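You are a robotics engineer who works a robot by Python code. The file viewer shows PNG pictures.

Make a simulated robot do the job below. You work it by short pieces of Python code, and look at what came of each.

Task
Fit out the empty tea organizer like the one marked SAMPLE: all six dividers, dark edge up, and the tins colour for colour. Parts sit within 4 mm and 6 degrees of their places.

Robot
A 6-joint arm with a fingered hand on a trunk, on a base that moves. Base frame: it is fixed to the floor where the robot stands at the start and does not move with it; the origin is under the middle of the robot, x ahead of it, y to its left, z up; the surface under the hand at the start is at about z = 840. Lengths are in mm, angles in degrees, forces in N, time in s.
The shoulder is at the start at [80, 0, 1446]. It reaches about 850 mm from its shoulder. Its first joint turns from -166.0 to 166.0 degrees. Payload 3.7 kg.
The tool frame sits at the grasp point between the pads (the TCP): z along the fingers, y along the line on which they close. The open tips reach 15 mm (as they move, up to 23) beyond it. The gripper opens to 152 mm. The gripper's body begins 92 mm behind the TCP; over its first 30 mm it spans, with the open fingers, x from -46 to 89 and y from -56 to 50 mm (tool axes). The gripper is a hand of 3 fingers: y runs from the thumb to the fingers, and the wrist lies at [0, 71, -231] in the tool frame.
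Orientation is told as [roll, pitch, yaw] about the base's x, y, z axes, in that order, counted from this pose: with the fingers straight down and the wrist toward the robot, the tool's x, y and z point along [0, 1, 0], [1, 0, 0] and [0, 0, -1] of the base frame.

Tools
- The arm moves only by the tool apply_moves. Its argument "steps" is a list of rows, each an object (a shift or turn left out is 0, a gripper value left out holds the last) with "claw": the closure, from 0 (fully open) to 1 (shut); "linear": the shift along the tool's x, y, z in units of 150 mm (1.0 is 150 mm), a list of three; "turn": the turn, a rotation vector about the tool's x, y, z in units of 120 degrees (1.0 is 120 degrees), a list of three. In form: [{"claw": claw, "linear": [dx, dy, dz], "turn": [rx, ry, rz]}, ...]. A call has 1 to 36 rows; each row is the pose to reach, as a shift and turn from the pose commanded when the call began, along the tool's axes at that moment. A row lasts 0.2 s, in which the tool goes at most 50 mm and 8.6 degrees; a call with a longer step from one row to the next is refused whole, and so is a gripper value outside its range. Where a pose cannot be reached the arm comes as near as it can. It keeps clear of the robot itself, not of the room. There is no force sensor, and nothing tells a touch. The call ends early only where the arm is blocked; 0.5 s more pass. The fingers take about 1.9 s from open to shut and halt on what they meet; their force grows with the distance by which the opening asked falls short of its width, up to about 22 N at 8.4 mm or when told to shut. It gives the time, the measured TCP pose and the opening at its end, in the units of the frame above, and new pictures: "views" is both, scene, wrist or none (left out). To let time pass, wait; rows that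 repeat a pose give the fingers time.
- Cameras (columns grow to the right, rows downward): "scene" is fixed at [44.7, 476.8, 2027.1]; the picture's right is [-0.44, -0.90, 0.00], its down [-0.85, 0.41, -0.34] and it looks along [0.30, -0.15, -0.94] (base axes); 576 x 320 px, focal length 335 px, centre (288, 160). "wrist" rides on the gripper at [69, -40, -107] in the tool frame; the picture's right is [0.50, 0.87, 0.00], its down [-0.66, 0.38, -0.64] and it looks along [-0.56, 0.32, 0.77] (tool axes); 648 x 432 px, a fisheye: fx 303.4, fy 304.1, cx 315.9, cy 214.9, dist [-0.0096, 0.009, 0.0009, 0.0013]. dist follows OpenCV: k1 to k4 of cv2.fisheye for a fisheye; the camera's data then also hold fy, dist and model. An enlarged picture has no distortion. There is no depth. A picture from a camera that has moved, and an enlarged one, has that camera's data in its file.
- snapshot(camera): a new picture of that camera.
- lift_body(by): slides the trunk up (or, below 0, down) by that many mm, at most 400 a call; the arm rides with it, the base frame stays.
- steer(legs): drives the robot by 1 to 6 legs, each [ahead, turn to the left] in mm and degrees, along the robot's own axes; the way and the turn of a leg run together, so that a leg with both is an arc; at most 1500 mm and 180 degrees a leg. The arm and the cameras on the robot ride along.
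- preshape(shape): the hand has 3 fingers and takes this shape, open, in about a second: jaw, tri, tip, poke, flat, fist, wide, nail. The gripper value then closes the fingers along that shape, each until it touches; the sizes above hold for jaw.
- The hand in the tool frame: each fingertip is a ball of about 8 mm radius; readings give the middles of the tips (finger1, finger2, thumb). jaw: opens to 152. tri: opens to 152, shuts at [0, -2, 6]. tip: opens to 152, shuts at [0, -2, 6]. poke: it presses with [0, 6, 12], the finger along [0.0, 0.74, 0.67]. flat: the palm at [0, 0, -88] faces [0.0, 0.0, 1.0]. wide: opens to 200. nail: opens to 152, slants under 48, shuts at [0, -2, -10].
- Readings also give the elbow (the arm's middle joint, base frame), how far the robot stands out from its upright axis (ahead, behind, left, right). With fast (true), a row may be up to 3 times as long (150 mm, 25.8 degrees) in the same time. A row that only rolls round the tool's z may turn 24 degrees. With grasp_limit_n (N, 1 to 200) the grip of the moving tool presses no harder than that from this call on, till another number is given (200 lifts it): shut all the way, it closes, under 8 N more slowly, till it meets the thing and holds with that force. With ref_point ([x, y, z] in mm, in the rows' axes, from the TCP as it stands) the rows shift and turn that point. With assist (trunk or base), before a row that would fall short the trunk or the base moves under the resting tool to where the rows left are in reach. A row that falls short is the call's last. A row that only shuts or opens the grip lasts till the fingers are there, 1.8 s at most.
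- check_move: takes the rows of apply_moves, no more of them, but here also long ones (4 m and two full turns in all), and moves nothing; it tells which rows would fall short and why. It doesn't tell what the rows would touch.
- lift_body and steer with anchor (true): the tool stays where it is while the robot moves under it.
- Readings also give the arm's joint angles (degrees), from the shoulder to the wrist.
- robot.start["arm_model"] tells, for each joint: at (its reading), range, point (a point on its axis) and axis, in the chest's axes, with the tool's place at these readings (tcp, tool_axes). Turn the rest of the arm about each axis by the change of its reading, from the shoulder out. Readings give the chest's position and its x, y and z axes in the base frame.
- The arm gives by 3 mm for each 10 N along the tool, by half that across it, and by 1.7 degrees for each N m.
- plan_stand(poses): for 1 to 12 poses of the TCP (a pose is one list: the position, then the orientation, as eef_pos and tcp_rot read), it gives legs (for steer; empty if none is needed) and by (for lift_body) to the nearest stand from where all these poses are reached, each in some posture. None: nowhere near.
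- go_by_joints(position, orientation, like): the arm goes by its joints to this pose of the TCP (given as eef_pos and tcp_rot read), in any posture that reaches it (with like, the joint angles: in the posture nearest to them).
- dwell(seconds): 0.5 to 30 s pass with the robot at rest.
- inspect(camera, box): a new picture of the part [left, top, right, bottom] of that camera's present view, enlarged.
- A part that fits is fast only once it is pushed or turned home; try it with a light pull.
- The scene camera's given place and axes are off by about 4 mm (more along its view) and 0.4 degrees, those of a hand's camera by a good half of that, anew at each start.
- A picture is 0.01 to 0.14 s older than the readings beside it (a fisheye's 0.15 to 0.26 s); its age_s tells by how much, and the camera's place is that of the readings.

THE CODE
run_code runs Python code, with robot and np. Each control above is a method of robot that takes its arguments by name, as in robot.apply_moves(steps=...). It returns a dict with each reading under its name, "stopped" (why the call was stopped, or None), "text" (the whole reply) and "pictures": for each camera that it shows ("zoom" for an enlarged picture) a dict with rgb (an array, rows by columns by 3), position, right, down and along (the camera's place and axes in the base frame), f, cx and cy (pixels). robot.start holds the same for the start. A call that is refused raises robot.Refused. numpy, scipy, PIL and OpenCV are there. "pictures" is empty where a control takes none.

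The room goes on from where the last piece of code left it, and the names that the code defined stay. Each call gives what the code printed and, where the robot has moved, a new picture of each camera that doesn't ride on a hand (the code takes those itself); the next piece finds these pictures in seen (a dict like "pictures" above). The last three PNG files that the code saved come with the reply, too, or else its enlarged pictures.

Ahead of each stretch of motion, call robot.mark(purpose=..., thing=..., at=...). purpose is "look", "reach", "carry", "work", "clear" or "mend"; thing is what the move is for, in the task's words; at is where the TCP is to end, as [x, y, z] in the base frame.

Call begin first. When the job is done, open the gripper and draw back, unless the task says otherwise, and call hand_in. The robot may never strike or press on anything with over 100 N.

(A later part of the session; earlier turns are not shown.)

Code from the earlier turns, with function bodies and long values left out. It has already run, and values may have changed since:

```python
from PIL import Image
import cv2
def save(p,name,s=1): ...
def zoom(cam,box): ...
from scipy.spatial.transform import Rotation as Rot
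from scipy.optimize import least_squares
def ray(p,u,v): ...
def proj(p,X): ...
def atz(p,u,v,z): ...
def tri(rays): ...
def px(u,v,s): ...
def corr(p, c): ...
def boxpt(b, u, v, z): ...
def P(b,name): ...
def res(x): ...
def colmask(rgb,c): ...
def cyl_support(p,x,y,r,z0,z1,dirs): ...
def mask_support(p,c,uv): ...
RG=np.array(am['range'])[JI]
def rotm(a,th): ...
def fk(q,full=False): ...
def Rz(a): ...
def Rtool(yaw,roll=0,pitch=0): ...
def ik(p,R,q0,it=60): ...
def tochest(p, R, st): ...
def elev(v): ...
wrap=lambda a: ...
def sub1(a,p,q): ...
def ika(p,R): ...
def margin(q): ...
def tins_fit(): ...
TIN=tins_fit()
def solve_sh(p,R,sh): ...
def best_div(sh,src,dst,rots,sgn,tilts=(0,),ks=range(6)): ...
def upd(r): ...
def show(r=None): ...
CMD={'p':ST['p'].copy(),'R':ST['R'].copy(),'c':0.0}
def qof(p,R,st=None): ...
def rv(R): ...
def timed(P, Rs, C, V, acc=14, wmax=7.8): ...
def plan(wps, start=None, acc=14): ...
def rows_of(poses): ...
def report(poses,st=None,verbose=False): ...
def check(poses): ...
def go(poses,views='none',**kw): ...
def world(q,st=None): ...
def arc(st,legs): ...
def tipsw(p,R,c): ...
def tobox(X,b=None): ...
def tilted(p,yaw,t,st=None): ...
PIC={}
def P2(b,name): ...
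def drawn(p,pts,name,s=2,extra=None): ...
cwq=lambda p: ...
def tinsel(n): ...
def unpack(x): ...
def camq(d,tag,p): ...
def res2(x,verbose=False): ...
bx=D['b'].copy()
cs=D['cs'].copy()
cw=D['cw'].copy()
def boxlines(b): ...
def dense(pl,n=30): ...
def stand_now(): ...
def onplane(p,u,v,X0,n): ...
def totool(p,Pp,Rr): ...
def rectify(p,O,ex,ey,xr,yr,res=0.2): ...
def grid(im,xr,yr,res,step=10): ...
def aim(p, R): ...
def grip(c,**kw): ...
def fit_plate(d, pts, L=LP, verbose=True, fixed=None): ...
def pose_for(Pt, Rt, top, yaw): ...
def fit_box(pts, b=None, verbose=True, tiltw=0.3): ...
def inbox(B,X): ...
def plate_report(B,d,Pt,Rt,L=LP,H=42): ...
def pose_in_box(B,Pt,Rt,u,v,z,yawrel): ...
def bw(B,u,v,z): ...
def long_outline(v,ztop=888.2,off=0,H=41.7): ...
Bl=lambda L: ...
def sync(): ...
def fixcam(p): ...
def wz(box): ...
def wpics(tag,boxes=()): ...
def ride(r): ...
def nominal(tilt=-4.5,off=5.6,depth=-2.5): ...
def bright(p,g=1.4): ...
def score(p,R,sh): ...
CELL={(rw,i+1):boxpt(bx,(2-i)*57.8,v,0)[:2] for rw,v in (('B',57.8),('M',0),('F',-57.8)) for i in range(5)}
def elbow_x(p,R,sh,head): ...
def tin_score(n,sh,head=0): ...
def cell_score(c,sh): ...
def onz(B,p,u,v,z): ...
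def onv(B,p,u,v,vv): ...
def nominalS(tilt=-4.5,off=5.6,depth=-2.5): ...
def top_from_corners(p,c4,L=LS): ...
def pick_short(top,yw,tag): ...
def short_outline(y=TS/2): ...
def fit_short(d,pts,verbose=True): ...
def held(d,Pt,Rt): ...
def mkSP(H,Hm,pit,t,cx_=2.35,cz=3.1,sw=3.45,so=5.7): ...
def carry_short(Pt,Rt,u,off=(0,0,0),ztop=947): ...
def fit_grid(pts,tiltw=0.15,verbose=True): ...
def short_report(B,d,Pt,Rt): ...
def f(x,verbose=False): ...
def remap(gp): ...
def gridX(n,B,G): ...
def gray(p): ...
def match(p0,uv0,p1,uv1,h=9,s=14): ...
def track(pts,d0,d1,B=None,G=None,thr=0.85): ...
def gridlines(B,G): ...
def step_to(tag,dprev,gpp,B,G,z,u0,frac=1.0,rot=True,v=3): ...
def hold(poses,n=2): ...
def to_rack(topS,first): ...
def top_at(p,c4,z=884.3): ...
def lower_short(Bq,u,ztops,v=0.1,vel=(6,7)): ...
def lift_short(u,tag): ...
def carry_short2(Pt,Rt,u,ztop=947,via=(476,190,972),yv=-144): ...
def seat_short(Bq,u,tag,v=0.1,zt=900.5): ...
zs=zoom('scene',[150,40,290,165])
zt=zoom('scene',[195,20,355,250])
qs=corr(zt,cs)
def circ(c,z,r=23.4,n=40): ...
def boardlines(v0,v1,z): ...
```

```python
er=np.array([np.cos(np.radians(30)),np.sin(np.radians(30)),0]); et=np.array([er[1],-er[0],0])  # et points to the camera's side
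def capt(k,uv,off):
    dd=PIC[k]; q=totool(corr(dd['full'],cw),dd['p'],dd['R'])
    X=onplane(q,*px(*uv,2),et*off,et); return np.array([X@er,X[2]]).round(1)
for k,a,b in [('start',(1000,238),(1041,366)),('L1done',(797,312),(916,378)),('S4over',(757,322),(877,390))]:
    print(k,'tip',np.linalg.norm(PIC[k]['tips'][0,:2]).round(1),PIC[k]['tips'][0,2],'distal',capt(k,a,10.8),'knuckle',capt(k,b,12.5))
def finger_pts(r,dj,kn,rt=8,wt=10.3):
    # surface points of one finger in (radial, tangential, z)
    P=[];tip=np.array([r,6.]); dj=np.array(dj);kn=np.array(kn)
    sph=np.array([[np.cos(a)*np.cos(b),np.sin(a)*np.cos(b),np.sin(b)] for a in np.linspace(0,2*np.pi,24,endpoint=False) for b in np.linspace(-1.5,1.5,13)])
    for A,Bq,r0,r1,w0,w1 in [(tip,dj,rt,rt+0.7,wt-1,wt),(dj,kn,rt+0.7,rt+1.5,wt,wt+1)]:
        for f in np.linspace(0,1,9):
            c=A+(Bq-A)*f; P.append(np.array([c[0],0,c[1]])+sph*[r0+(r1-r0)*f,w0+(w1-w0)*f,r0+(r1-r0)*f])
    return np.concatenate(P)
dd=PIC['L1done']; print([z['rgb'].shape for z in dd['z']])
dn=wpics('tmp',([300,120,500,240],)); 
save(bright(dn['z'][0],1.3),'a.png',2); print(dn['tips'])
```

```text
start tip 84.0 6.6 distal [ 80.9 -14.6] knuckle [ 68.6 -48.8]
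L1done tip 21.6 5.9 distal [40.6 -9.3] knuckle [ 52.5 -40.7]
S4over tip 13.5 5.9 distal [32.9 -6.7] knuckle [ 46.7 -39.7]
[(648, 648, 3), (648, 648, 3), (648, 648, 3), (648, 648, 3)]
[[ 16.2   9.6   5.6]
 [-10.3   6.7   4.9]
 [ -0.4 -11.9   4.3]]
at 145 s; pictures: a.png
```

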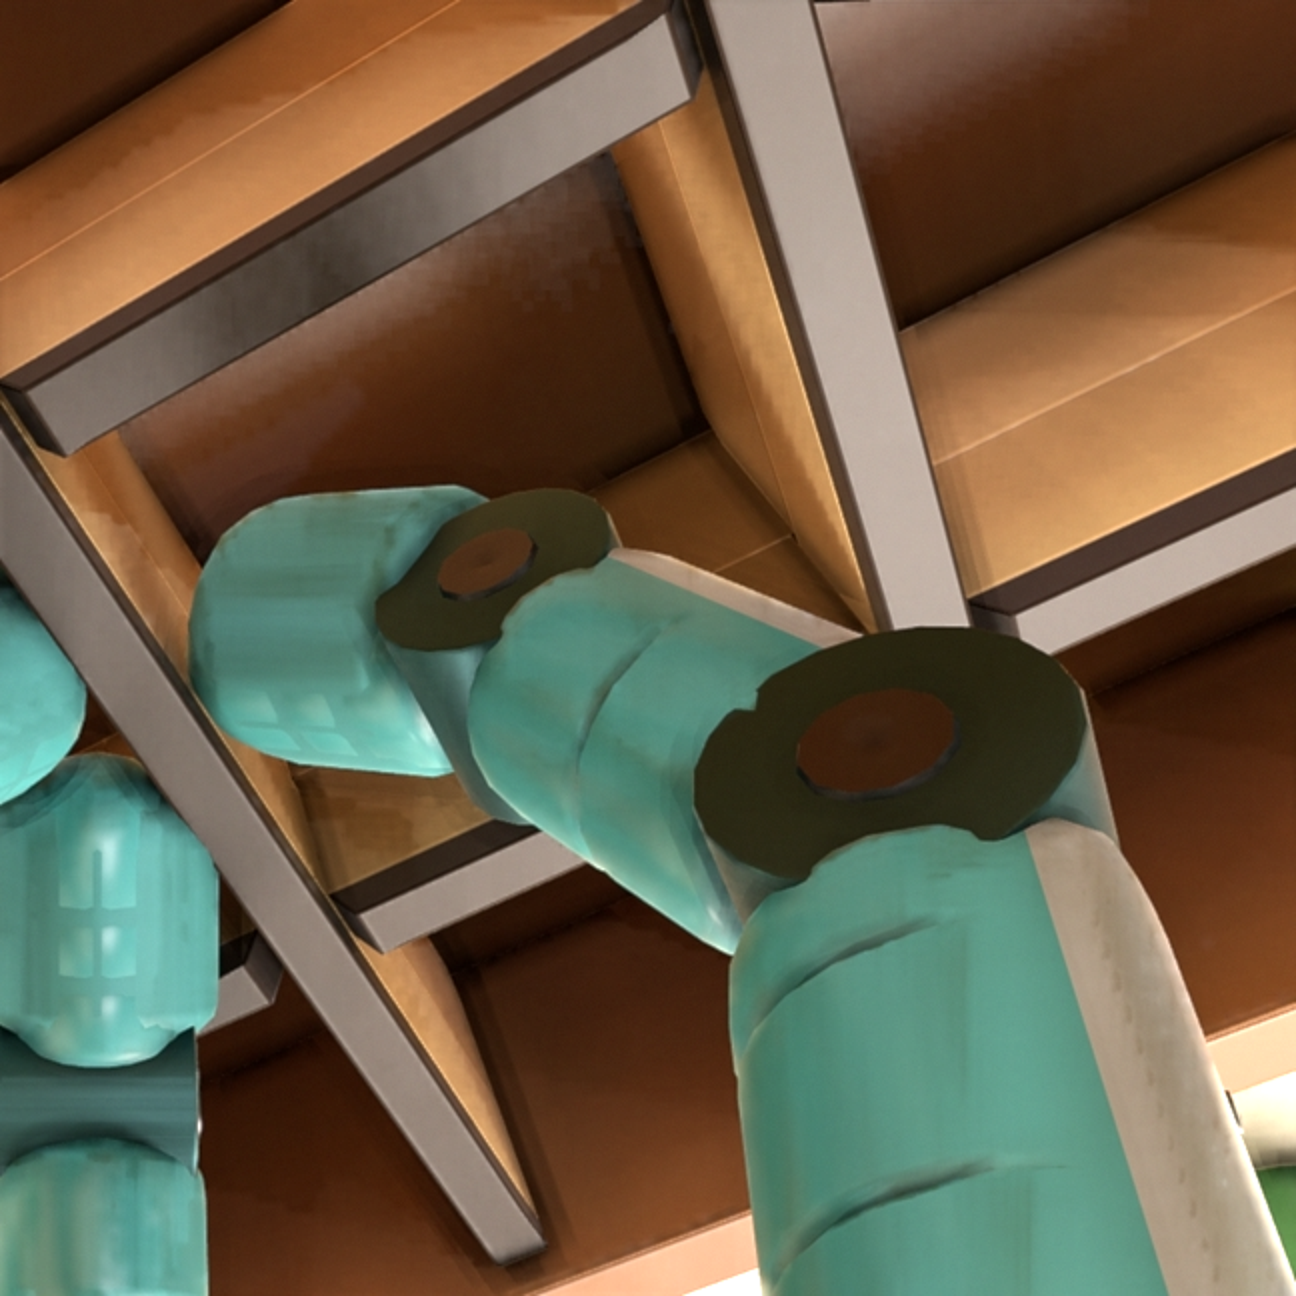

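```python
stM=stand_now(); print(stM)
def fmtq(q): return None if q is None else q.round(0).astype(int).tolist()
for nm,st in [('M',stM),('N',arc(stM,[[-150,0],[0,-25]]))]:
    sh=np.array([st[0]+80*np.cos(np.radians(st[2])),st[1]+80*np.sin(np.radians(st[2]))]); print(nm,np.round(st,0),sh.round(0))
    for c in CELL:
        psi=-134.7 if c[0]=='B' else -149.7
        print(' ',c,fmtq(qof(np.r_[CELL[c],917],Rtool(psi),st)),fmtq(qof(np.r_[CELL[c],992],Rtool(psi),st)))
    for n in TIN:
        xy=TIN[n][:2]; az=np.degrees(np.arctan2(*(xy-sh)[::-1])); ok=[]
        for rel in range(-175,-84,5):
            qs_=[qof(np.r_[xy,z],Rtool(az+rel),st) for z in (910,992)]
            if all(q is not None and q[2]>24 and q[2]<143 and q[4]>-115 and abs(q[5])<168 and q[0]<128 for q in qs_): ok.append(round(az+rel))
        print(' ',n,'d',round(np.linalg.norm(xy-sh)),'az',round(az),'yaws',ok[:1],ok[-1:],len(ok))
print(RG)
```

```text
(np.float64(134.2), np.float64(203.4), np.float64(50.01396342477479), np.float64(1387.1))
M [ 134.  203.   50. 1387.] [186. 265.]
  ('B', 1) [87, 34, 70, 40, -95, 104] [87, 37, 81, 41, -106, 114]
  ('B', 2) [93, 39, 60, 40, -96, 97] [93, 41, 72, 42, -106, 106]
  ('B', 3) [99, 47, 44, 40, -93, 87] [99, 47, 59, 42, -105, 98]
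  ('B', 4) None [103, 57, 39, 40, -100, 87]
  ('B', 5) None None
  ('M', 1) [89, 21, 91, 37, -95, 119] [89, 26, 101, 39, -106, 128]
  ('M', 2) [96, 25, 84, 39, -96, 112] [96, 30, 94, 41, -107, 122]
  ('M', 3) [102, 31, 73, 40, -97, 105] [102, 35, 84, 42, -107, 115]
  ('M', 4) [108, 39, 59, 40, -95, 97] [108, 41, 71, 42, -106, 107]
  ('M', 5) [112, 52, 33, 40, -88, 85] [112, 50, 53, 41, -102, 97]
  ('F', 1) [93, 13, 104, 39, -100, 119] [93, 18, 114, 42, -112, 130]
  ('F', 2) [101, 17, 97, 41, -103, 112] [101, 23, 106, 44, -114, 123]
  ('F', 3) [107, 23, 87, 41, -104, 106] [107, 28, 97, 45, -114, 116]
  ('F', 4) [112, 31, 75, 41, -103, 98] [112, 34, 85, 44, -114, 108]
  ('F', 5) [117, 40, 57, 40, -100, 89] [117, 42, 70, 43, -111, 99]
  R1 d 687 az -23 yaws [] [] 0
  G1 d 575 az -14 yaws [-179] [-129] 11
  Y1 d 578 az -4 yaws [-169] [-124] 10
  Y2 d 325 az -19 yaws [-184] [-139] 10
  B1 d 290 az -7 yaws [-172] [-132] 9
  Y3 d 333 az 18 yaws [-147] [-102] 10
  R2 d 238 az -27 yaws [] [] 0
  G2 d 310 az -66 yaws [-231] [-201] 7
  P1 d 221 az -56 yaws [] [] 0
  G3 d 172 az 5 yaws [] [] 0
  P2 d 408 az 44 yaws [-121] [-66] 12
  B2 d 175 az 41 yaws [] [] 0
  P3 d 253 az 54 yaws [-76] [-76] 1
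  R3 d 262 az 76 yaws [-64] [-54] 3
  B3 d 476 az -72 yaws [-237] [-217] 5
N [  38.   88.   25. 1387.] [110. 122.]
  ('B', 1) [43, 34, 69, 35, -84, 119] [43, 37, 80, 35, -95, 127]
  ('B', 2) [50, 35, 67, 37, -87, 113] [50, 38, 78, 38, -98, 122]
  ('B', 3) [56, 38, 61, 39, -89, 106] [56, 40, 73, 39, -100, 115]
  ('B', 4) [62, 43, 52, 40, -89, 99] [62, 44, 66, 40, -100, 109]
  ('B', 5) [68, 51, 36, 40, -86, 89] [68, 50, 54, 41, -99, 101]
  ('M', 1) [42, 21, 92, 28, -83, 137] [42, 25, 101, 28, -96, 144]
  ('M', 2) [50, 22, 90, 32, -87, 130] [50, 26, 100, 32, -99, 138]
  ('M', 3) [57, 24, 86, 35, -89, 124] [57, 28, 96, 36, -101, 132]
  ('M', 4) [64, 28, 80, 37, -91, 117] [64, 32, 90, 38, -102, 125]
  ('M', 5) [71, 33, 71, 39, -92, 109] [71, 36, 82, 40, -103, 118]
  ('F', 1) [42, 12, 106, 28, -88, 139] [42, 17, 115, 29, -101, 146]
  ('F', 2) [51, 13, 104, 32, -92, 132] [51, 18, 114, 34, -104, 140]
  ('F', 3) [60, 15, 100, 36, -95, 125] [60, 20, 110, 38, -107, 134]
  ('F', 4) [68, 19, 94, 38, -98, 118] [68, 24, 104, 41, -109, 127]
  ('F', 5) [75, 24, 86, 40, -99, 111] [75, 28, 96, 42, -110, 120]
  R1 d 718 az -10 yaws [] [] 0
  G1 d 633 az 0 yaws [] [] 0
  Y1 d 660 az 9 yaws [] [] 0
  Y2 d 384 az 5 yaws [-160] [-110] 11
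  B1 d 378 az 16 yaws [-149] [-99] 11
  Y3 d 463 az 32 yaws [-133] [-63] 15
  R2 d 290 az 7 yaws [-158] [-118] 9
  G2 d 244 az -36 yaws [] [] 0
  P1 d 204 az -11 yaws [] [] 0
  G3 d 292 az 33 yaws [-132] [-92] 9
  P2 d 563 az 49 yaws [-116] [-56] 13
  B2 d 331 az 51 yaws [-114] [-69] 10
  P3 d 414 az 57 yaws [-108] [-48] 13
  R3 d 420 az 71 yaws [-94] [-34] 13
  B3 d 380 az -55 yaws [-220] [-170] 11
[[-164.  164.]
 [ -66.  124.]
 [   2.  147.]
 [-164.  164.]
 [-115.   55.]
 [-172.  172.]]
at 145 s; pictures: none, as the robot has not moved
```

```python
def mk(shx,shy,h,cz): return (shx-80*np.cos(np.radians(h)),shy-80*np.sin(np.radians(h)),h,cz)
def marg(q):
    if q is None: return -50
    return min(q[2]-22,146-q[2],q[4]+115,170-abs(q[5]),128-q[0])
def tin_best(n,st,zs=(910,965)):
    sh=np.array([st[0]+80*np.cos(np.radians(st[2])),st[1]+80*np.sin(np.radians(st[2]))]); xy=TIN[n][:2]; az=np.degrees(np.arctan2(*(xy-sh)[::-1]))
    out=[(min(marg(qof(np.r_[xy,z],Rtool(az+rel),st)) for z in zs),az+rel) for rel in (-155,-145,-135,-125)]
    return max(out)
def cell_m(c,st): return min(marg(qof(np.r_[CELL[c],z],Rtool(-134.7 if c[0]=='B' else -149.7),st)) for z in ((932,985) if c[0]=='B' else (917,985)))
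import time; t0=time.time()
res=[]
for cz in (1387,):
  for sx in (70,85,100,115):
    for sy in (40,70,100,130,160,190):
        st=mk(sx,sy,25,cz)
        tm={n:tin_best(n,st)[0] for n in ['P1','G2','P2','B3','R2','G3']}
        cm={c:cell_m(c,st) for c in [('B',4),('B',5),('M',5),('F',1)]}
        print(cz,sx,sy,{k:round(v) for k,v in tm.items()},{k[0]+str(k[1]):round(v) for k,v in cm.items()})
print(time.time()-t0)
```

```text
1387 70 40 {'P1': 5, 'G2': 5, 'P2': -50, 'B3': 17, 'R2': 17, 'G3': 18} {'B4': 20, 'B5': 19, 'M5': 17, 'F1': 16}
1387 70 70 {'P1': 4, 'G2': 7, 'P2': -50, 'B3': 18, 'R2': 16, 'G3': 17} {'B4': 21, 'B5': 20, 'M5': 17, 'F1': 19}
1387 70 100 {'P1': 4, 'G2': 9, 'P2': 13, 'B3': 19, 'R2': 16, 'G3': 16} {'B4': 22, 'B5': 1, 'M5': 18, 'F1': 19}
1387 70 130 {'P1': 5, 'G2': 10, 'P2': 24, 'B3': 21, 'R2': 16, 'G3': 16} {'B4': 7, 'B5': -50, 'M5': 19, 'F1': 19}
1387 70 160 {'P1': 6, 'G2': 12, 'P2': 31, 'B3': 23, 'R2': 16, 'G3': 14} {'B4': -50, 'B5': -50, 'M5': 22, 'F1': 18}
1387 70 190 {'P1': 8, 'G2': 15, 'P2': 32, 'B3': 23, 'R2': 16, 'G3': 13} {'B4': -50, 'B5': -50, 'M5': 4, 'F1': 17}
1387 85 40 {'P1': 3, 'G2': 3, 'P2': -50, 'B3': 16, 'R2': 16, 'G3': 18} {'B4': 18, 'B5': 16, 'M5': 15, 'F1': 15}
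1387 85 70 {'P1': 3, 'G2': 4, 'P2': -50, 'B3': 17, 'R2': 16, 'G3': 17} {'B4': 18, 'B5': 18, 'M5': 15, 'F1': 19}
1387 85 100 {'P1': 3, 'G2': 6, 'P2': 20, 'B3': 19, 'R2': 15, 'G3': 16} {'B4': 19, 'B5': 15, 'M5': 16, 'F1': 18}
1387 85 130 {'P1': 3, 'G2': 9, 'P2': 30, 'B3': 20, 'R2': 15, 'G3': 14} {'B4': 19, 'B5': -50, 'M5': 17, 'F1': 17}
1387 85 160 {'P1': 4, 'G2': 10, 'P2': 34, 'B3': 22, 'R2': 15, 'G3': 12} {'B4': -7, 'B5': -50, 'M5': 19, 'F1': 16}
1387 85 190 {'P1': 6, 'G2': 14, 'P2': 30, 'B3': 23, 'R2': 15, 'G3': 10} {'B4': -50, 'B5': -50, 'M5': 15, 'F1': 16}
1387 100 40 {'P1': 2, 'G2': 3, 'P2': -50, 'B3': 16, 'R2': 15, 'G3': 17} {'B4': 15, 'B5': 14, 'M5': 13, 'F1': 15}
1387 100 70 {'P1': 2, 'G2': 3, 'P2': 10, 'B3': 17, 'R2': 14, 'G3': 16} {'B4': 16, 'B5': 15, 'M5': 13, 'F1': 18}
1387 100 100 {'P1': 2, 'G2': 4, 'P2': 23, 'B3': 18, 'R2': 13, 'G3': 15} {'B4': 16, 'B5': 17, 'M5': 14, 'F1': 17}
1387 100 130 {'P1': 2, 'G2': 7, 'P2': 31, 'B3': 20, 'R2': 12, 'G3': 12} {'B4': 18, 'B5': 7, 'M5': 15, 'F1': 16}
1387 100 160 {'P1': 3, 'G2': 10, 'P2': 32, 'B3': 21, 'R2': 12, 'G3': 10} {'B4': 13, 'B5': -50, 'M5': 17, 'F1': 15}
1387 100 190 {'P1': 4, 'G2': 12, 'P2': 29, 'B3': 23, 'R2': 13, 'G3': 9} {'B4': -50, 'B5': -50, 'M5': 19, 'F1': 14}
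1387 115 40 {'P1': 0, 'G2': 1, 'P2': -50, 'B3': 15, 'R2': 14, 'G3': 16} {'B4': 13, 'B5': 12, 'M5': 11, 'F1': 14}
1387 115 70 {'P1': 0, 'G2': 2, 'P2': 18, 'B3': 16, 'R2': 12, 'G3': 15} {'B4': 13, 'B5': 13, 'M5': 11, 'F1': 17}
1387 115 100 {'P1': 0, 'G2': 3, 'P2': 29, 'B3': 17, 'R2': 11, 'G3': 13} {'B4': 14, 'B5': 14, 'M5': 12, 'F1': 15}
1387 115 130 {'P1': 0, 'G2': 5, 'P2': 34, 'B3': 19, 'R2': 10, 'G3': 10} {'B4': 15, 'B5': 16, 'M5': 13, 'F1': 14}
1387 115 160 {'P1': 2, 'G2': 8, 'P2': 30, 'B3': 21, 'R2': 10, 'G3': 9} {'B4': 17, 'B5': -50, 'M5': 14, 'F1': 13}
1387 115 190 {'P1': 3, 'G2': 10, 'P2': 27, 'B3': 23, 'R2': 10, 'G3': 7} {'B4': 3, 'B5': -50, 'M5': 17, 'F1': 12}
1.614558458328247
at 145 s; pictures: none, as the robot has not moved
```

```python
ZL=910.5
p0=CMD['p'].copy(); xy=TIN['Y2'][:2]
poses=hold(plan([dict(p=p0+[0,0,22],c=0.90,v=16,r=8),dict(p=[p0[0]-8,p0[1]+14,955],c=0.8,r=30),dict(p=[*(xy+[6,-14]),957],yaw=-150,c=0.6,r=14),dict(p=[*xy,ZL+32],v=20)]))
report(poses,verbose=True); check(poses+[(np.r_[xy,ZL],Rtool(-150),0.6)])
robot.mark(purpose='reach',thing='yellow tin',at=[*xy,ZL])
r=go(poses)
d=wpics('Y2pre',([215,90,415,290],))
def tinlines(c,z0=840.8,z1=910.8,r=23.4): return [circ(c,z0,r),circ(c,z1,r)]
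drawn(corr(bright(d['z'][0],1.1),cw),tinlines(xy),'a.png')
save(d['full'],'b.png',2)
```

```text
[557.  17. 907.] [   2.   -4. -164.] 0.9 [ 89.  20.  91.  28. -87. 129.]
[556.  19. 924.] [   2.   -4. -164.] 0.88 [ 89.  20.  95.  28. -91. 131.]
[549.  32. 948.] [   2.   -4. -164.] 0.81 [ 88.  20. 101.  28. -96. 134.]
[534.  65. 956.] [   1.   -3. -160.] 0.74 [  87.   16.  109.   30. -100.  135.]
[516. 104. 956.] [   1.   -1. -155.] 0.67 [  84.   11.  116.   33. -102.  135.]
[503. 134. 957.] [   0.   -0. -151.] 0.62 [  83.    7.  121.   35. -104.  135.]
[495. 152. 949.] [   0.   -0. -150.] 0.6 [  81.    4.  123.   35. -102.  135.]
[492. 158. 942.] [   0.    0. -150.] 0.6 [  80.    3.  123.   35. -101.  134.]
[492. 158. 942.] [   0.    0. -150.] 0.6 [  80.    3.  123.   35. -101.  134.]
[492. 158. 942.] [   0.    0. -150.] 0.6 [  80.    3.  123.   35. -101.  134.]
rows 10 joint margins [ 75.  69.  24. 129.  11.  37.] max step 7.8
every row is in reach
fingertips at the last pose, as now bent (base frame): [[492.0, 139.0, 905.0], [482.0, 163.0, 906.0], [503.0, 164.0, 906.0]]
err [ 0.1 -1.6  0.8] [ 0.   0.  -0.1]
t 147.6 pos [492.5, 156.1, 943.3] rot [0.0, 0.0, -150.1] w 62.0 stopped None
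 q [80.2, 3.0, 0.0, 122.9, 34.6, -101.1, 134.3] base [133.3, 205.2, 49.9] chest [134.3, 203.3, 1387.1]
 tips [[32.8, 18.6, 5.0], [-34.0, 20.1, 5.9], [0.4, -39.3, 6.0]]
at 148 s; pictures: scene, a.png, b.png
```

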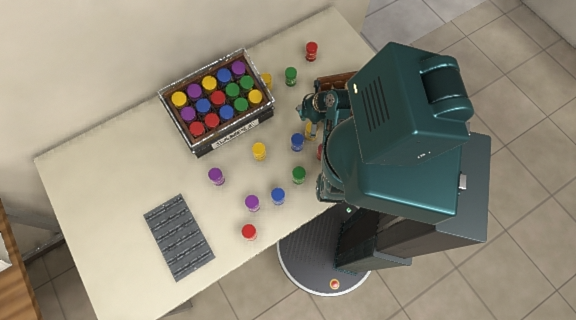

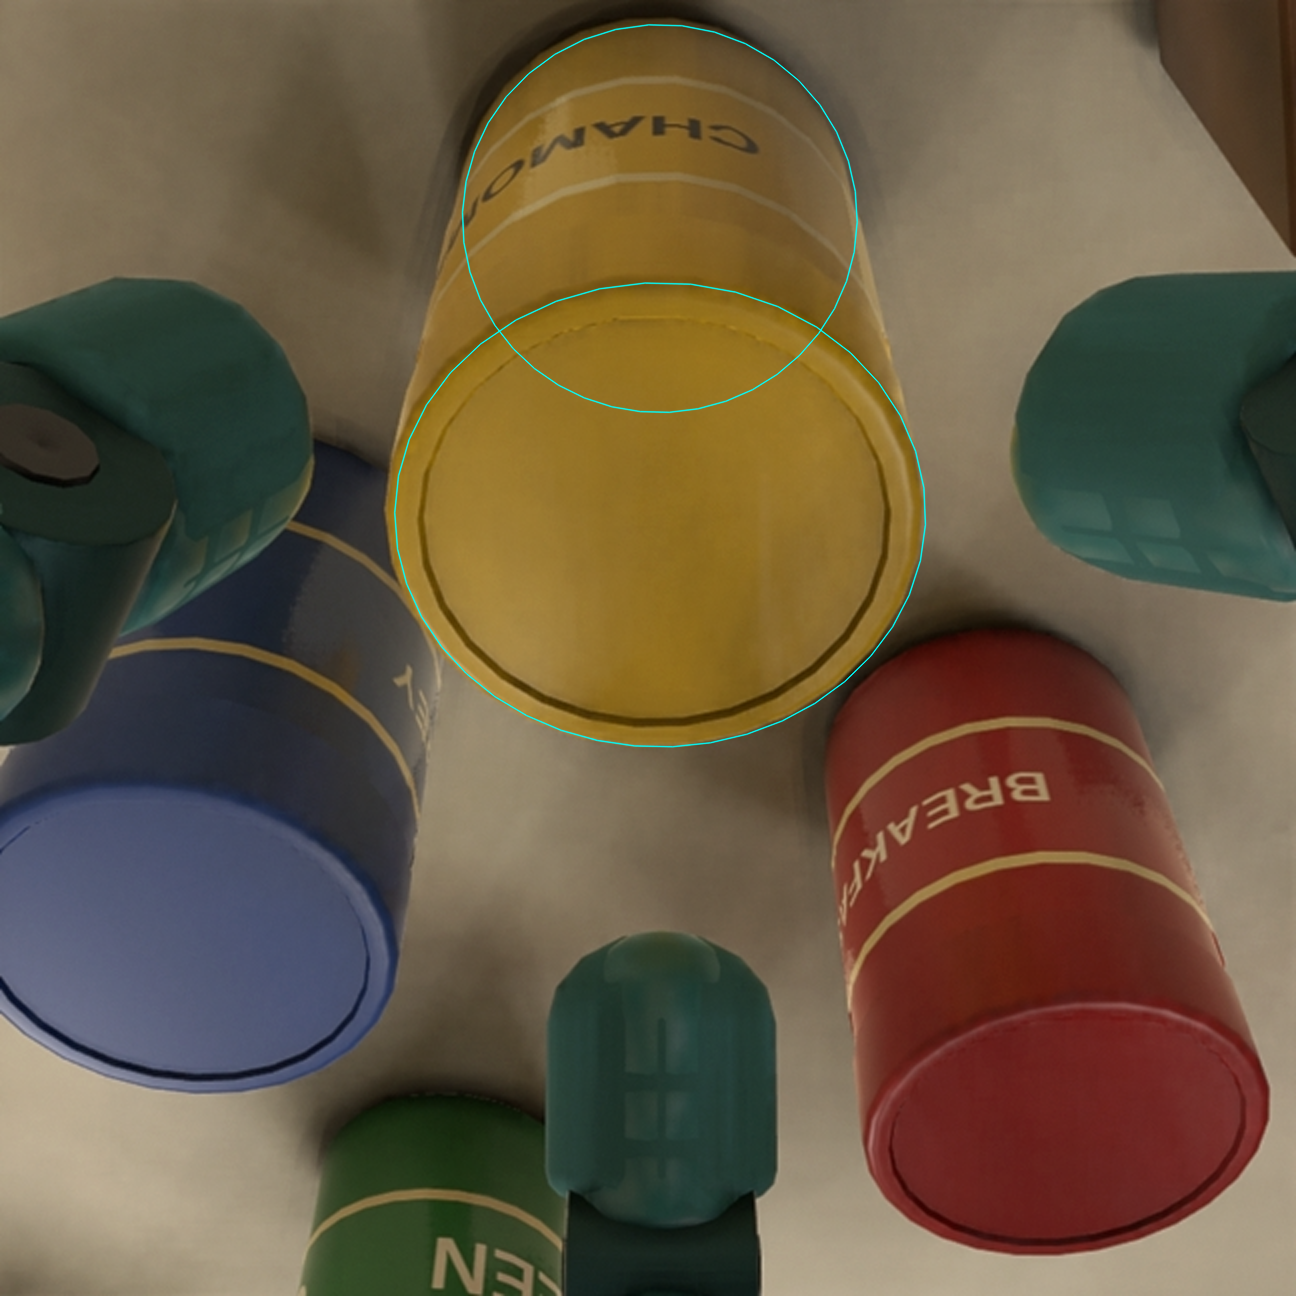

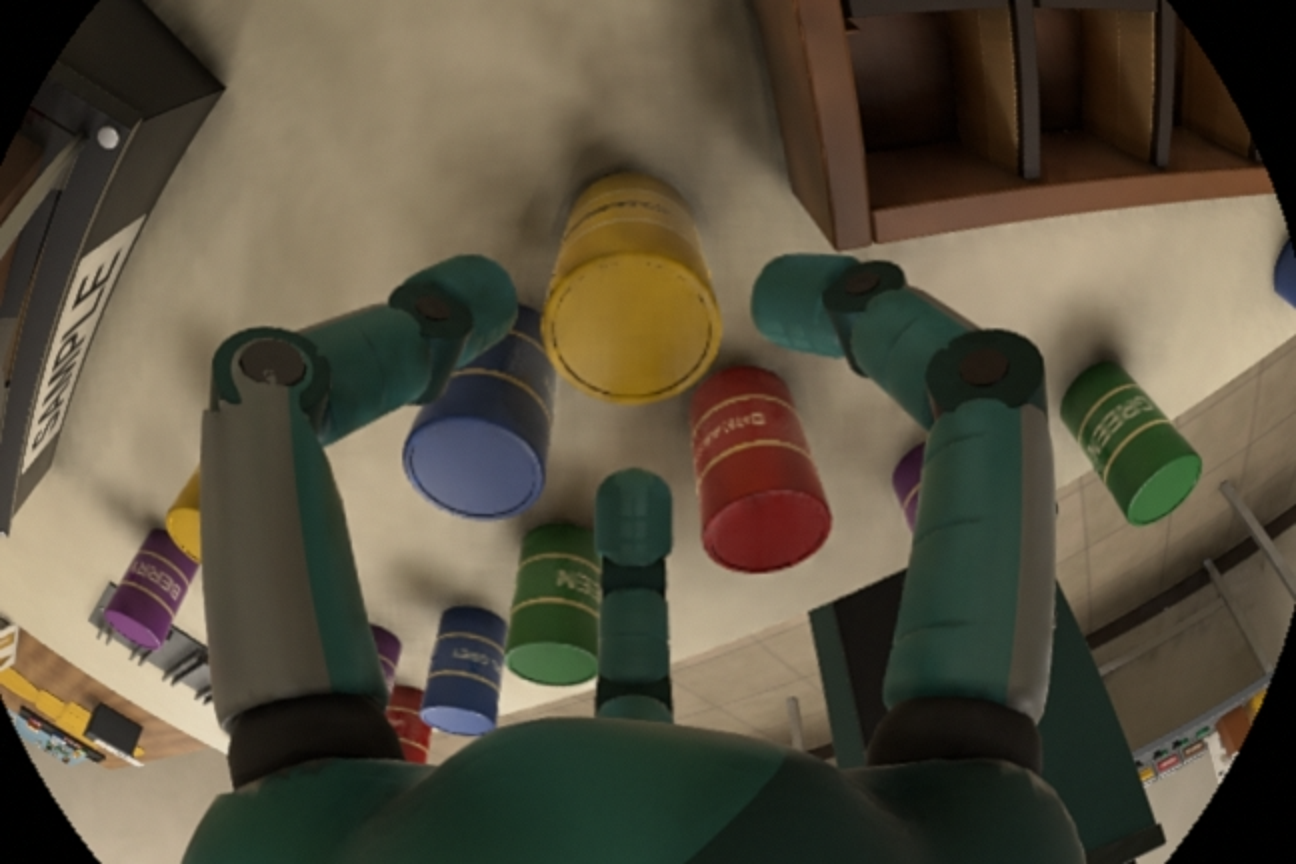

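```python
from scipy.spatial import ConvexHull
TR,TH,TE=23.6,70.0,1.3
def tin_cloud(r,h,e=TE):
    a=np.linspace(0,2*np.pi,96,endpoint=False); L=[]
    for k in np.linspace(0,np.pi/2,4):
        for z in (-e+e*np.sin(k),-h+e-e*np.sin(k)): rr=r-e+e*np.cos(k); L.append(np.c_[rr*np.cos(a),rr*np.sin(a),np.full(96,z)])
    return np.concatenate(L)
FDIR=[np.array([np.cos(np.radians(a)),np.sin(np.radians(a)),0]) for a in (30,150,270)]
def fjoints(r):
    rr=[13.5,21.6,38.5,84]
    return [(r,6.),(np.interp(r,rr,[32.5,39.8,52.5,80.9]),np.interp(r,rr,[-7,-9.3,-12.5,-14.6])),(np.interp(r,rr,[46.7,52,60,68.6]),np.interp(r,rr,[-39.7,-41,-44,-48.8])),(42,-98.)]
def finger_segs(d):
    S=[]
    for e,t in zip(FDIR,d['tips']):
        J=[d['p']+d['R']@(e*a+[0,0,z]) for a,z in fjoints(np.linalg.norm(t[:2]))]
        S+=[(J[0],J[1],12.),(J[1],J[2],14.5),(J[2],J[3],17.)]
    S.append((d['p']+d['R']@[0,0,-140],d['p']+d['R']@[0,0,-139],62.))
    return S
def hidden(C,X,segs,n=60):
    # is the line of sight from C to each X inside a capsule
    f=np.linspace(0.08,1,n)[None,:,None]; Q=C+(X[:,None,:]-C)*f; h=np.zeros(len(X),bool)
    for A,Bq,r in segs:
        w=Bq-A; t=np.clip((Q-A)@w/(w@w),0,1); h|=(np.linalg.norm(Q-A-t[...,None]*w,axis=2)<r).any(1)
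    return h
def profile(F,uv,nn,rng):
    s=np.arange(-rng-1.5,rng+1.51,0.5); tt=np.stack([-nn[:,1],nn[:,0]],1); out=0
    for k in (-1.5,0,1.5):
        q=uv[:,None,:]+s[None,:,None]*nn[:,None,:]+k*tt[:,None,:]
        out=out+cv2.remap(F,q[...,0].astype(np.float32),q[...,1].astype(np.float32),cv2.INTER_LINEAR,borderMode=cv2.BORDER_REPLICATE)/3
    return s[3:-3],(out[:,5:-1]-out[:,1:-5])
def peak(s,g,rng):
    w=g*np.exp(-0.5*(s/(0.9*rng))**2)[None]; k=np.clip(w.argmax(1),1,len(s)-2); i=np.arange(len(g))
    a,b,c=g[i,k-1],g[i,k],g[i,k+1]; off=np.clip(0.5*(a-c)/np.minimum(a-2*b+c,-1e-6),-1,1)
    return s[k]+0.5*off,b
def chroma(rgb):
    x=cv2.GaussianBlur(rgb.astype(np.float32),(0,0),0.8)+8; return (x/x.sum(2,keepdims=True)*255).astype(np.float32)
def fit_tin(d,p,top,axis_R=np.eye(3),prior=(8,8,1.0,0.05,0.05),free_size=False,name=None,verbose=True,rngs=(30,14,6,3),others=()):
    q=corr(p,cw); Fc=chroma(p['rgb']); segs=finger_segs(d)+list(others); x=np.zeros(7); H,W=Fc.shape[:2]
    pr=np.r_[prior,(0.5,2) if free_size else (1e-3,1e-3)]
    def place(x,L): return top+x[:3]+(L*[1+x[5]/TR,1+x[5]/TR,1+x[6]/TH])@(Rot.from_rotvec(np.radians([x[3],x[4],0])).as_matrix()@axis_R).T
    L0=tin_cloud(TR,TH); cuv=proj(q,place(x,np.array([[0,0,0.]])))[0]
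    c0=np.median(cv2.getRectSubPix(Fc,(41,41),tuple(map(float,cuv))).reshape(-1,3),0)
    F=np.minimum(np.linalg.norm(Fc-c0,axis=2),45).astype(np.float32)
    for rng in rngs:
        uv=proj(q,place(x,L0)); hv=ConvexHull(uv).vertices; hv=np.r_[hv,hv[0]]
        s=np.r_[0,np.cumsum(np.linalg.norm(np.diff(uv[hv],axis=0),axis=1))]; ss=np.linspace(0,s[-1],160,endpoint=False)
        L=np.stack([np.interp(ss,s,L0[hv,k]) for k in range(3)],1); X=place(x,L); u0=proj(q,X)
        j=np.searchsorted(s,ss,side='right')-1; t=uv[hv[j+1]]-uv[hv[j]]; t/=np.linalg.norm(t,axis=1)[:,None]; nn=np.stack([t[:,1],-t[:,0]],1)
        nn*=np.sign(((u0-u0.mean(0))*nn).sum(1))[:,None]
        ok=~hidden(q['position'],X,segs)&(u0.min(1)>4)&(u0[:,0]<W-5)&(u0[:,1]<H-5)
        sv,g=profile(F,u0,nn,rng); off,st=peak(sv,g,rng); ok&=st>3.5
        tg=u0+off[:,None]*nn
        def f(x): return np.r_[((proj(q,place(x,L[ok]))-tg[ok])*nn[ok]).sum(1)/1.0*0.5,x/pr]
        sol=least_squares(f,x,loss='cauchy',f_scale=max(0.5,rng/8)); x=sol.x
    res=sol.fun[:-7]*2; inl=(np.abs(res)<1.2).sum()
    if verbose: print('tin fit d',x[:3].round(2),'tilt',x[3:5].round(2),'size',x[5:].round(2) if free_size else '','inliers',inl,'of',ok.sum(),'rms',np.sqrt(np.mean(res[np.abs(res)<1.2]**2)).round(2))
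    Rm=Rot.from_rotvec(np.radians([x[3],x[4],0])).as_matrix()@axis_R
    if name:
        im=bright(p,1.15)['rgb'].astype(np.uint8).copy(); uv=proj(q,place(x,L0)); hv=ConvexHull(uv).vertices
        cv2.polylines(im,[np.round(uv[hv]*16).astype(np.int32)],True,(0,255,255),1,cv2.LINE_AA,4)
        for a in tg[ok]: cv2.circle(im,tuple(np.round(a).astype(int)),1,(255,255,255),-1)
        Image.fromarray(im).save(name)
    return dict(top=top+x[:3],R=Rm,x=x,inl=inl,n=ok.sum())
ft=fit_tin(d,d['z'][0],np.r_[xy,910.8],prior=(8,8,0.3,0.05,0.05),free_size=True,name='a.png')
for n in ['R2','B1']:
    zz=wz([300,150,450,310] if n=='R2' else [170,120,330,280])
    f2=fit_tin(d,zz,np.r_[TIN[n][:2],910.8],prior=(8,8,0.3,0.05,0.05),free_size=True,name='b.png' if n=='R2' else 'c.png',others=[(np.r_[xy,860],np.r_[xy,895],29)])
print('finger1',capt('Y2pre',(860,283),10.5),capt('Y2pre',(985,367),12.5))
```

```text
tin fit d [-0.01  0.55  0.01] tilt [0.34 0.  ] size [0.13 5.57] inliers 141 of 160 rms 0.61
tin fit d [-0.04  0.3  -0.  ] tilt [-0. -0.] size [-0.33  4.07] inliers 96 of 120 rms 0.51
tin fit d [-0.31 -0.32 -0.  ] tilt [ 0. -0.] size [-1.54  6.91] inliers 48 of 74 rms 0.61
finger1 [53.7 -8.7] [ 62.  -44.4]
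at 148 s; pictures: a.png, b.png, c.png
```

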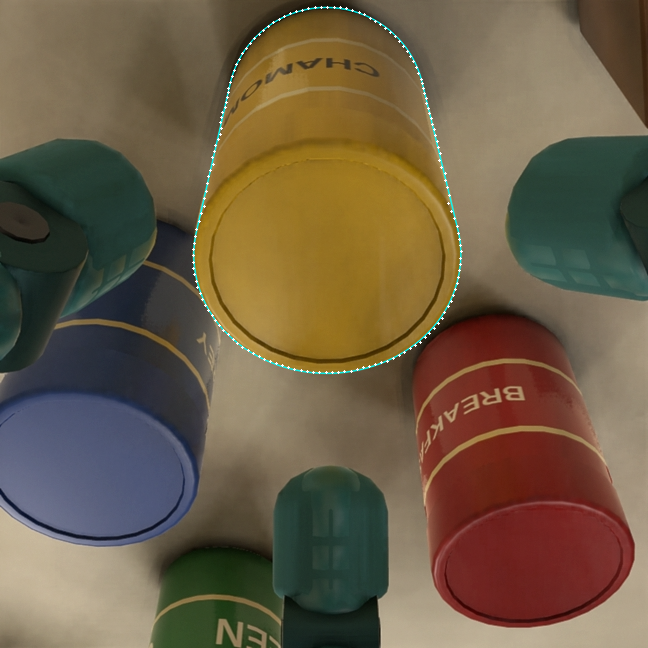

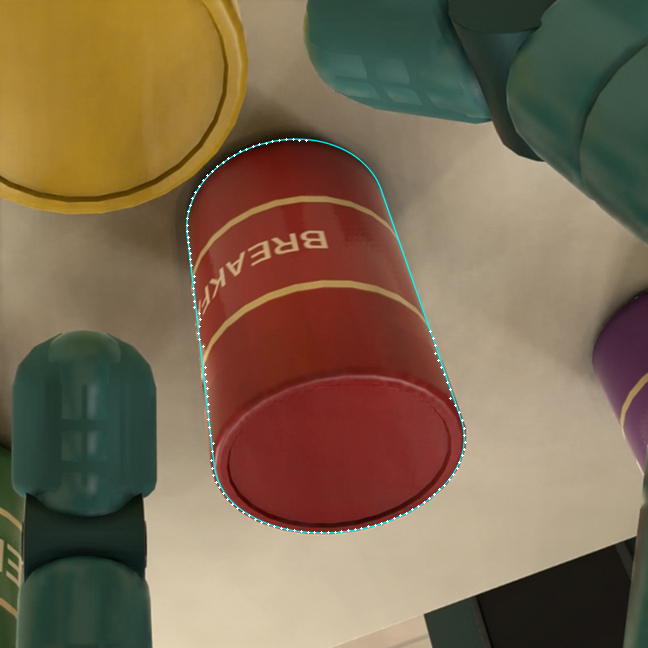

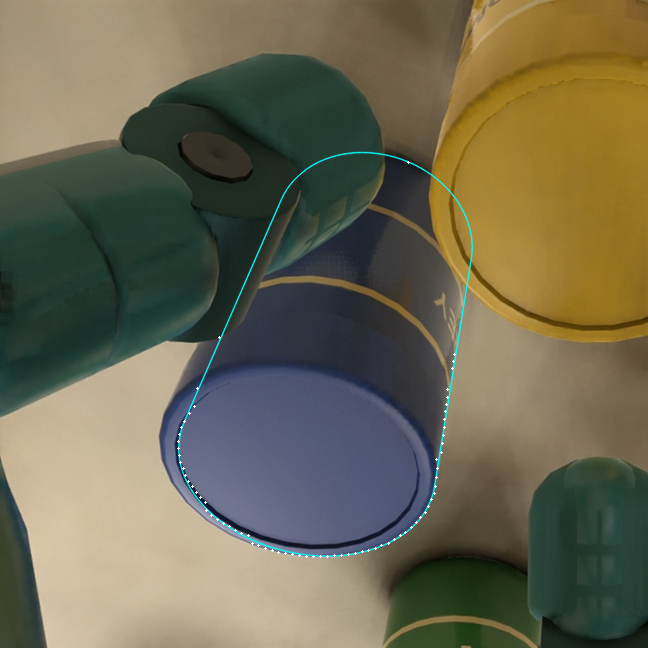

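```python
def tin_edges(d,p,top,rngs=(30,14,6,3),others=()):
    # measured outline points of a standing tin, free in size
    q=corr(p,cw) if d else corr(p,cs); Fc=chroma(p['rgb']); segs=(finger_segs(d) if d else [])+list(others); H,W=Fc.shape[:2]
    x=np.r_[top,23.3,73.]; x0=x.copy()
    cuv=proj(q,top)[0]; sz=int(max(3,np.linalg.norm(proj(q,top+[8,0,0])[0]-cuv)))*2+1
    c0=np.median(cv2.getRectSubPix(Fc,(sz,sz),tuple(map(float,cuv))).reshape(-1,3),0); F=np.minimum(np.linalg.norm(Fc-c0,axis=2),45).astype(np.float32)
    L0=tin_cloud(TR,TH); pl=lambda x,L: x[:3]+L*[x[3]/TR,x[3]/TR,x[4]/TH]
    for rng in rngs:
        uv=proj(q,pl(x,L0)); hv=ConvexHull(uv).vertices; hv=np.r_[hv,hv[0]]
        s=np.r_[0,np.cumsum(np.linalg.norm(np.diff(uv[hv],axis=0),axis=1))]; ss=np.linspace(0,s[-1],120,endpoint=False)
        L=np.stack([np.interp(ss,s,L0[hv,k]) for k in range(3)],1); X=pl(x,L); u0=proj(q,X)
        j=np.searchsorted(s,ss,side='right')-1; t=uv[hv[j+1]]-uv[hv[j]]; t/=np.linalg.norm(t,axis=1)[:,None]; nn=np.stack([t[:,1],-t[:,0]],1); nn*=np.sign(((u0-u0.mean(0))*nn).sum(1))[:,None]
        ok=(u0.min(1)>4)&(u0[:,0]<W-5)&(u0[:,1]<H-5)
        if segs: ok&=~hidden(q['position'],X,segs)
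        sv,g=profile(F,u0,nn,rng); off,st=peak(sv,g,rng); ok&=st>3.5; tg=u0+off[:,None]*nn
        sol=least_squares(lambda x:np.r_[((proj(q,pl(x,L[ok]))-tg[ok])*nn[ok]).sum(1),(x-x0)/[5,5,2,0.5,3]],x,loss='cauchy',f_scale=max(0.4,rng/8)); x=sol.x
    return dict(q=q,L=L[ok],tg=tg[ok],nn=nn[ok],x=x,pl=pl)
def joint(views,sd=0.6):
    n=len(views); pl=views[0]['pl']
    def f(y):
        r=[]
        for i,v in enumerate(views):
            x=y[:5].copy(); x[:3]+=y[5+3*i:8+3*i]; r.append(((proj(v['q'],pl(x,v['L']))-v['tg'])*v['nn']).sum(1)*0.6)
        return np.r_[np.concatenate(r),y[5:]/sd]
    s=least_squares(f,np.r_[views[0]['x'],np.zeros(3*n)],loss='soft_l1'); y=s.x
    print('top',y[:3].round(2),'r',y[3].round(2),'h',y[4].round(2),'bottom',(y[2]-y[4]).round(2),'offs',y[5:].round(1),'sd',np.sqrt(np.diag(np.linalg.inv(s.jac.T@s.jac)))[:5].round(2)); return y
tp=lambda n: np.r_[TIN[n][:2],913.]
V=[tin_edges(d,d['z'][0],tp('Y2'))]+[tin_edges(PIC[k],PIC[k]['full'],tp('Y2'),rngs=(6,4,2)) for k in ('S4over','S4done','L1done')]
print([(v['x'].round(1),len(v['L'])) for v in V]); joint(V)
V=[tin_edges(d,wz([300,150,450,310]),tp('R2'))]+[tin_edges(PIC[k],PIC[k]['full'],tp('R2'),rngs=(6,4,2)) for k in ('Y2pre',)]
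print([(v['x'].round(1),len(v['L'])) for v in V]); joint(V)
V=[tin_edges(PIC[k],PIC[k]['full'],tp('G1'),rngs=(6,4,2)) for k in ('S4over','start')]
V=[tin_edges(PIC[k],PIC[k]['full'],tp('B3'),rngs=(6,4,2)) for k in ('S4over','start','S1f')]
print([(v['x'].round(1),len(v['L'])) for v in V]); joint(V)
V=[tin_edges(PIC[k],PIC[k]['full'],tp('P1'),rngs=(6,4,2)) for k in ('L1done','S3over','S4done','S4over')]
print([(v['x'].round(1),len(v['L'])) for v in V]); joint(V)
save(bright(wz([335,175,425,295]),1.3),'a.png',1.5)
```

```text
[(array([493.8, 157.6, 913.2,  23.3,  73.5]), 120), (array([495.3, 159. , 913. ,  21.8,  89.4]), 31), (array([492.3, 157.8, 913.3,  23.3,  83.8]), 10), (array([495.7, 158.8, 913.4,  23.4,  73. ]), 33)]
top [492.96 160.94 908.76] r 25.02 h 80.35 bottom 828.41 offs [-4.6 -0.2 -5.6  4.3  0.1  0.2 -0.1 -0.4 -0.1  0.1  0.5  1.8] sd [0.99 0.93 0.97 0.31 0.91]
[(array([399.4, 156.5, 911.8,  23.1,  73.3]), 91), (array([401. , 156.5, 912.9,  21. ,  74.7]), 103)]
top [ 561.99  117.39 1046.98] r 0.14 h 0.44 bottom 1046.54 offs [ 0. -0.  0. -0.  0. -0.] sd [14.37  3.5  12.    1.98  6.36]
[(array([ 330.8, -189.5,  912.5,   20.9,   72.7]), 101), (array([ 329.4, -188.2,  912.5,   21.2,   72.7]), 87), (array([ 329.2, -188.9,  913. ,   23.3,   73. ]), 0)]
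top [ 327.3  -191.1   910.91] r 21.37 h 73.47 bottom 837.44 offs [-0.1 -0.2  0.1  0.1  0.2 -0.1  0.   0.   0. ] sd [1.91 1.58 1.18 0.26 0.98]
[(array([311.4,  82.4, 912.8,  21.1,  73.6]), 111), (array([310.3,  83.7, 908.3,  22.1,  72.6]), 111), (array([309.9,  82.3, 913. ,  23.3,  73. ]), 0), (array([311.6,  80.7, 912.5,  23.3,  75.5]), 40)]
top [309.17  83.56 909.43] r 21.87 h 73.52 bottom 835.92 offs [-0.6  0.2  1.4  0.5 -0.  -0.6 -0.   0.   0.   0.  -0.2 -0.1] sd [5.11 2.64 2.47 0.38 1.4 ]
at 148 s; pictures: a.png
```

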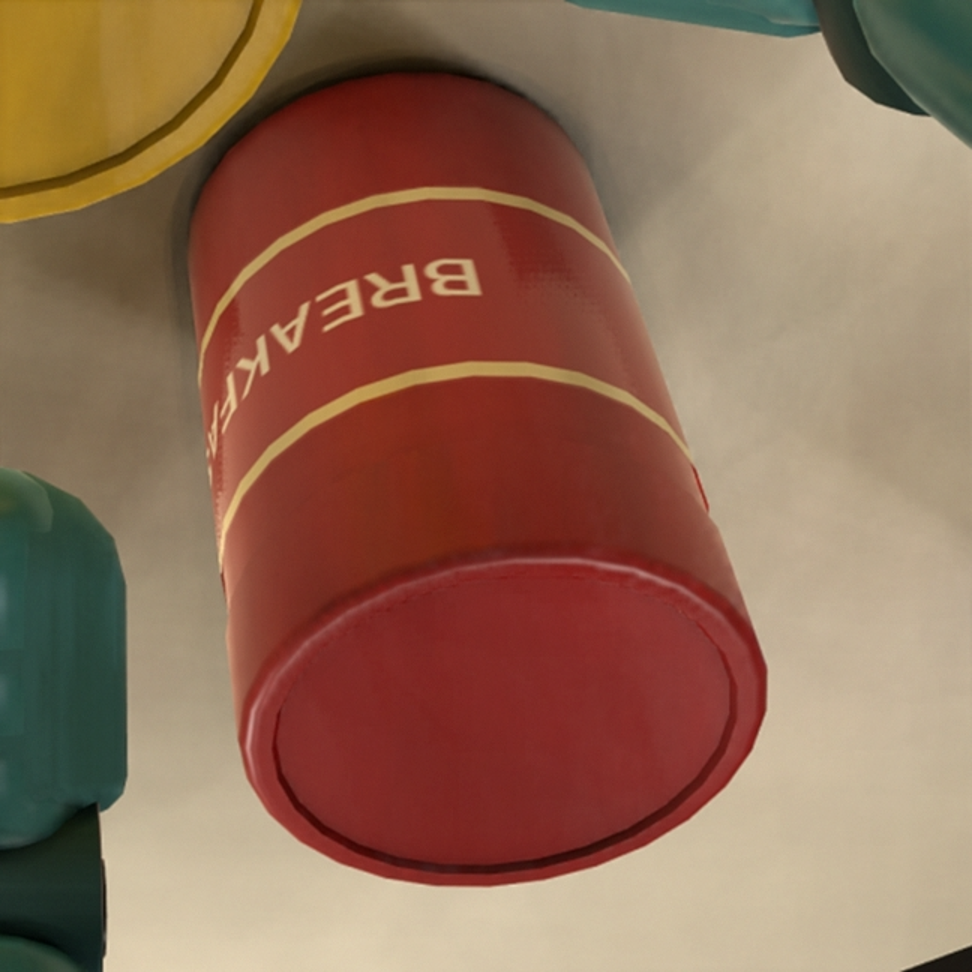

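```python
dpre=d
r=go(hold(plan([dict(p=[493.5,157.7,912.5],v=12)]),1))
d=wpics('Y2at',([200,95,430,325],))
V=[tin_edges(dpre,dpre['z'][0],tp('Y2')),tin_edges(d,d['z'][0],np.r_[493.8,157.6,913.])]
print([(v['x'].round(1),len(v['L'])) for v in V]); y=joint(V,sd=0.3)
drawn(corr(d['z'][0],cw),tinlines(y[:2],y[2]-y[4],y[2],y[3]),'a.png',1)
```

```text
err [-0.3 -0.6 -1.2] [ 0.09  0.05 -0.1 ]
t 148.8 pos [493.2, 157.1, 911.3] rot [-0.1, 0.0, -150.1] w 62.0 stopped None
 q [79.9, 0.8, 0.0, 118.2, 33.9, -95.2, 130.6] base [133.3, 205.2, 49.9] chest [134.2, 203.4, 1387.1]
 tips [[32.8, 18.6, 5.0], [-34.0, 20.1, 5.9], [0.4, -39.3, 6.0]]
[(array([493.8, 157.6, 913.2,  23.3,  73.5]), 120), (array([493.3, 156.8, 913.3,  23.3,  74.4]), 112)]
top [493.37 157.36 913.08] r 23.31 h 74.32 bottom 838.76 offs [ 0.2  0.4  0.  -0.2 -0.4 -0. ] sd [1.17 0.8  1.95 0.38 1.28]
at 149 s; pictures: scene, a.png
```

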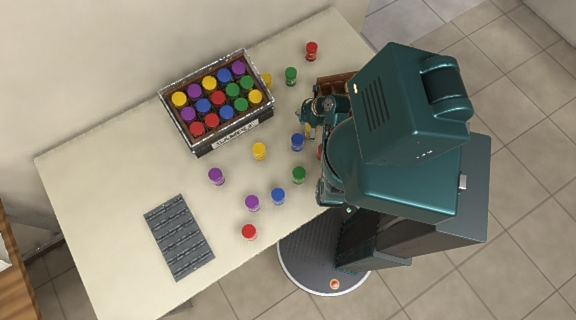

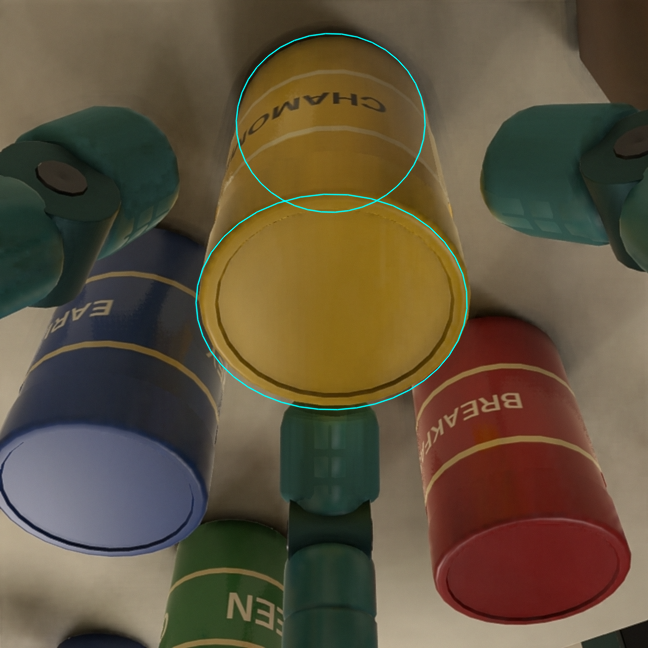

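```python
TR,TH=23.3,74.2; ZL=913.1; TIN['Y2'][:2]=y[:2]
r=grip(0.80)
robot.mark(purpose='carry',thing='yellow tin',at=[*CELL[('B',1)],932])
p0=CMD['p'].copy()
r=go(hold(plan([dict(p=p0+[0,0,14],v=12,r=4),dict(p=p0+[0,0,72],v=34)]),1))
d=wpics('Y2up',([200,95,430,325],))
ft=fit_tin(d,d['z'][0],CMD['p']+[0,0,0.6],prior=(2,2,0.7,3,3),name='a.png')
print(r['opening'] if 'opening' in r else [k for k in r])
```

```text
err [-0.2 -0.5 -1.7] [ 0.09  0.05 -0.1 ]
t 149.9 pos [493.3, 157.2, 910.8] rot [-0.1, 0.0, -150.1] w 43.5 stopped None
 q [79.9, 0.8, 0.0, 118.2, 33.9, -95.1, 130.6] base [133.3, 205.2, 49.9] chest [134.3, 203.4, 1387.1]
 tips [[25.1, 14.6, 4.5], [-25.8, 15.4, 4.6], [0.3, -27.9, 6.2]]
err [ 0.3 -0.7 -1.7] [ 0.   0.  -0.1]
t 151.3 pos [493.8, 157.0, 982.8] rot [0.0, 0.0, -150.1] w 43.5 stopped None
 q [79.9, 7.1, 0.0, 128.4, 35.8, -108.7, 140.2] base [133.3, 205.2, 49.9] chest [134.2, 203.5, 1387.1]
 tips [[25.1, 14.6, 4.5], [-25.8, 15.4, 4.6], [0.3, -27.9, 6.2]]
tin fit d [ 0.59 -0.92  0.91] tilt [-0.16  0.58] size  inliers 93 of 115 rms 0.5
['stopped', 'text', 'clock', 'eef_pos', 'tcp_rot', 'gripper_width', 'shape', 'fingertips', 'joint angles', 'elbow', "joints allow a turn about the tool's z of", 'trunk travel left (down, up)', 'robot x, y, heading', 'stands out', 'chest position', 'chest axes', 'pictures']
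at 151 s; pictures: scene, a.png
```

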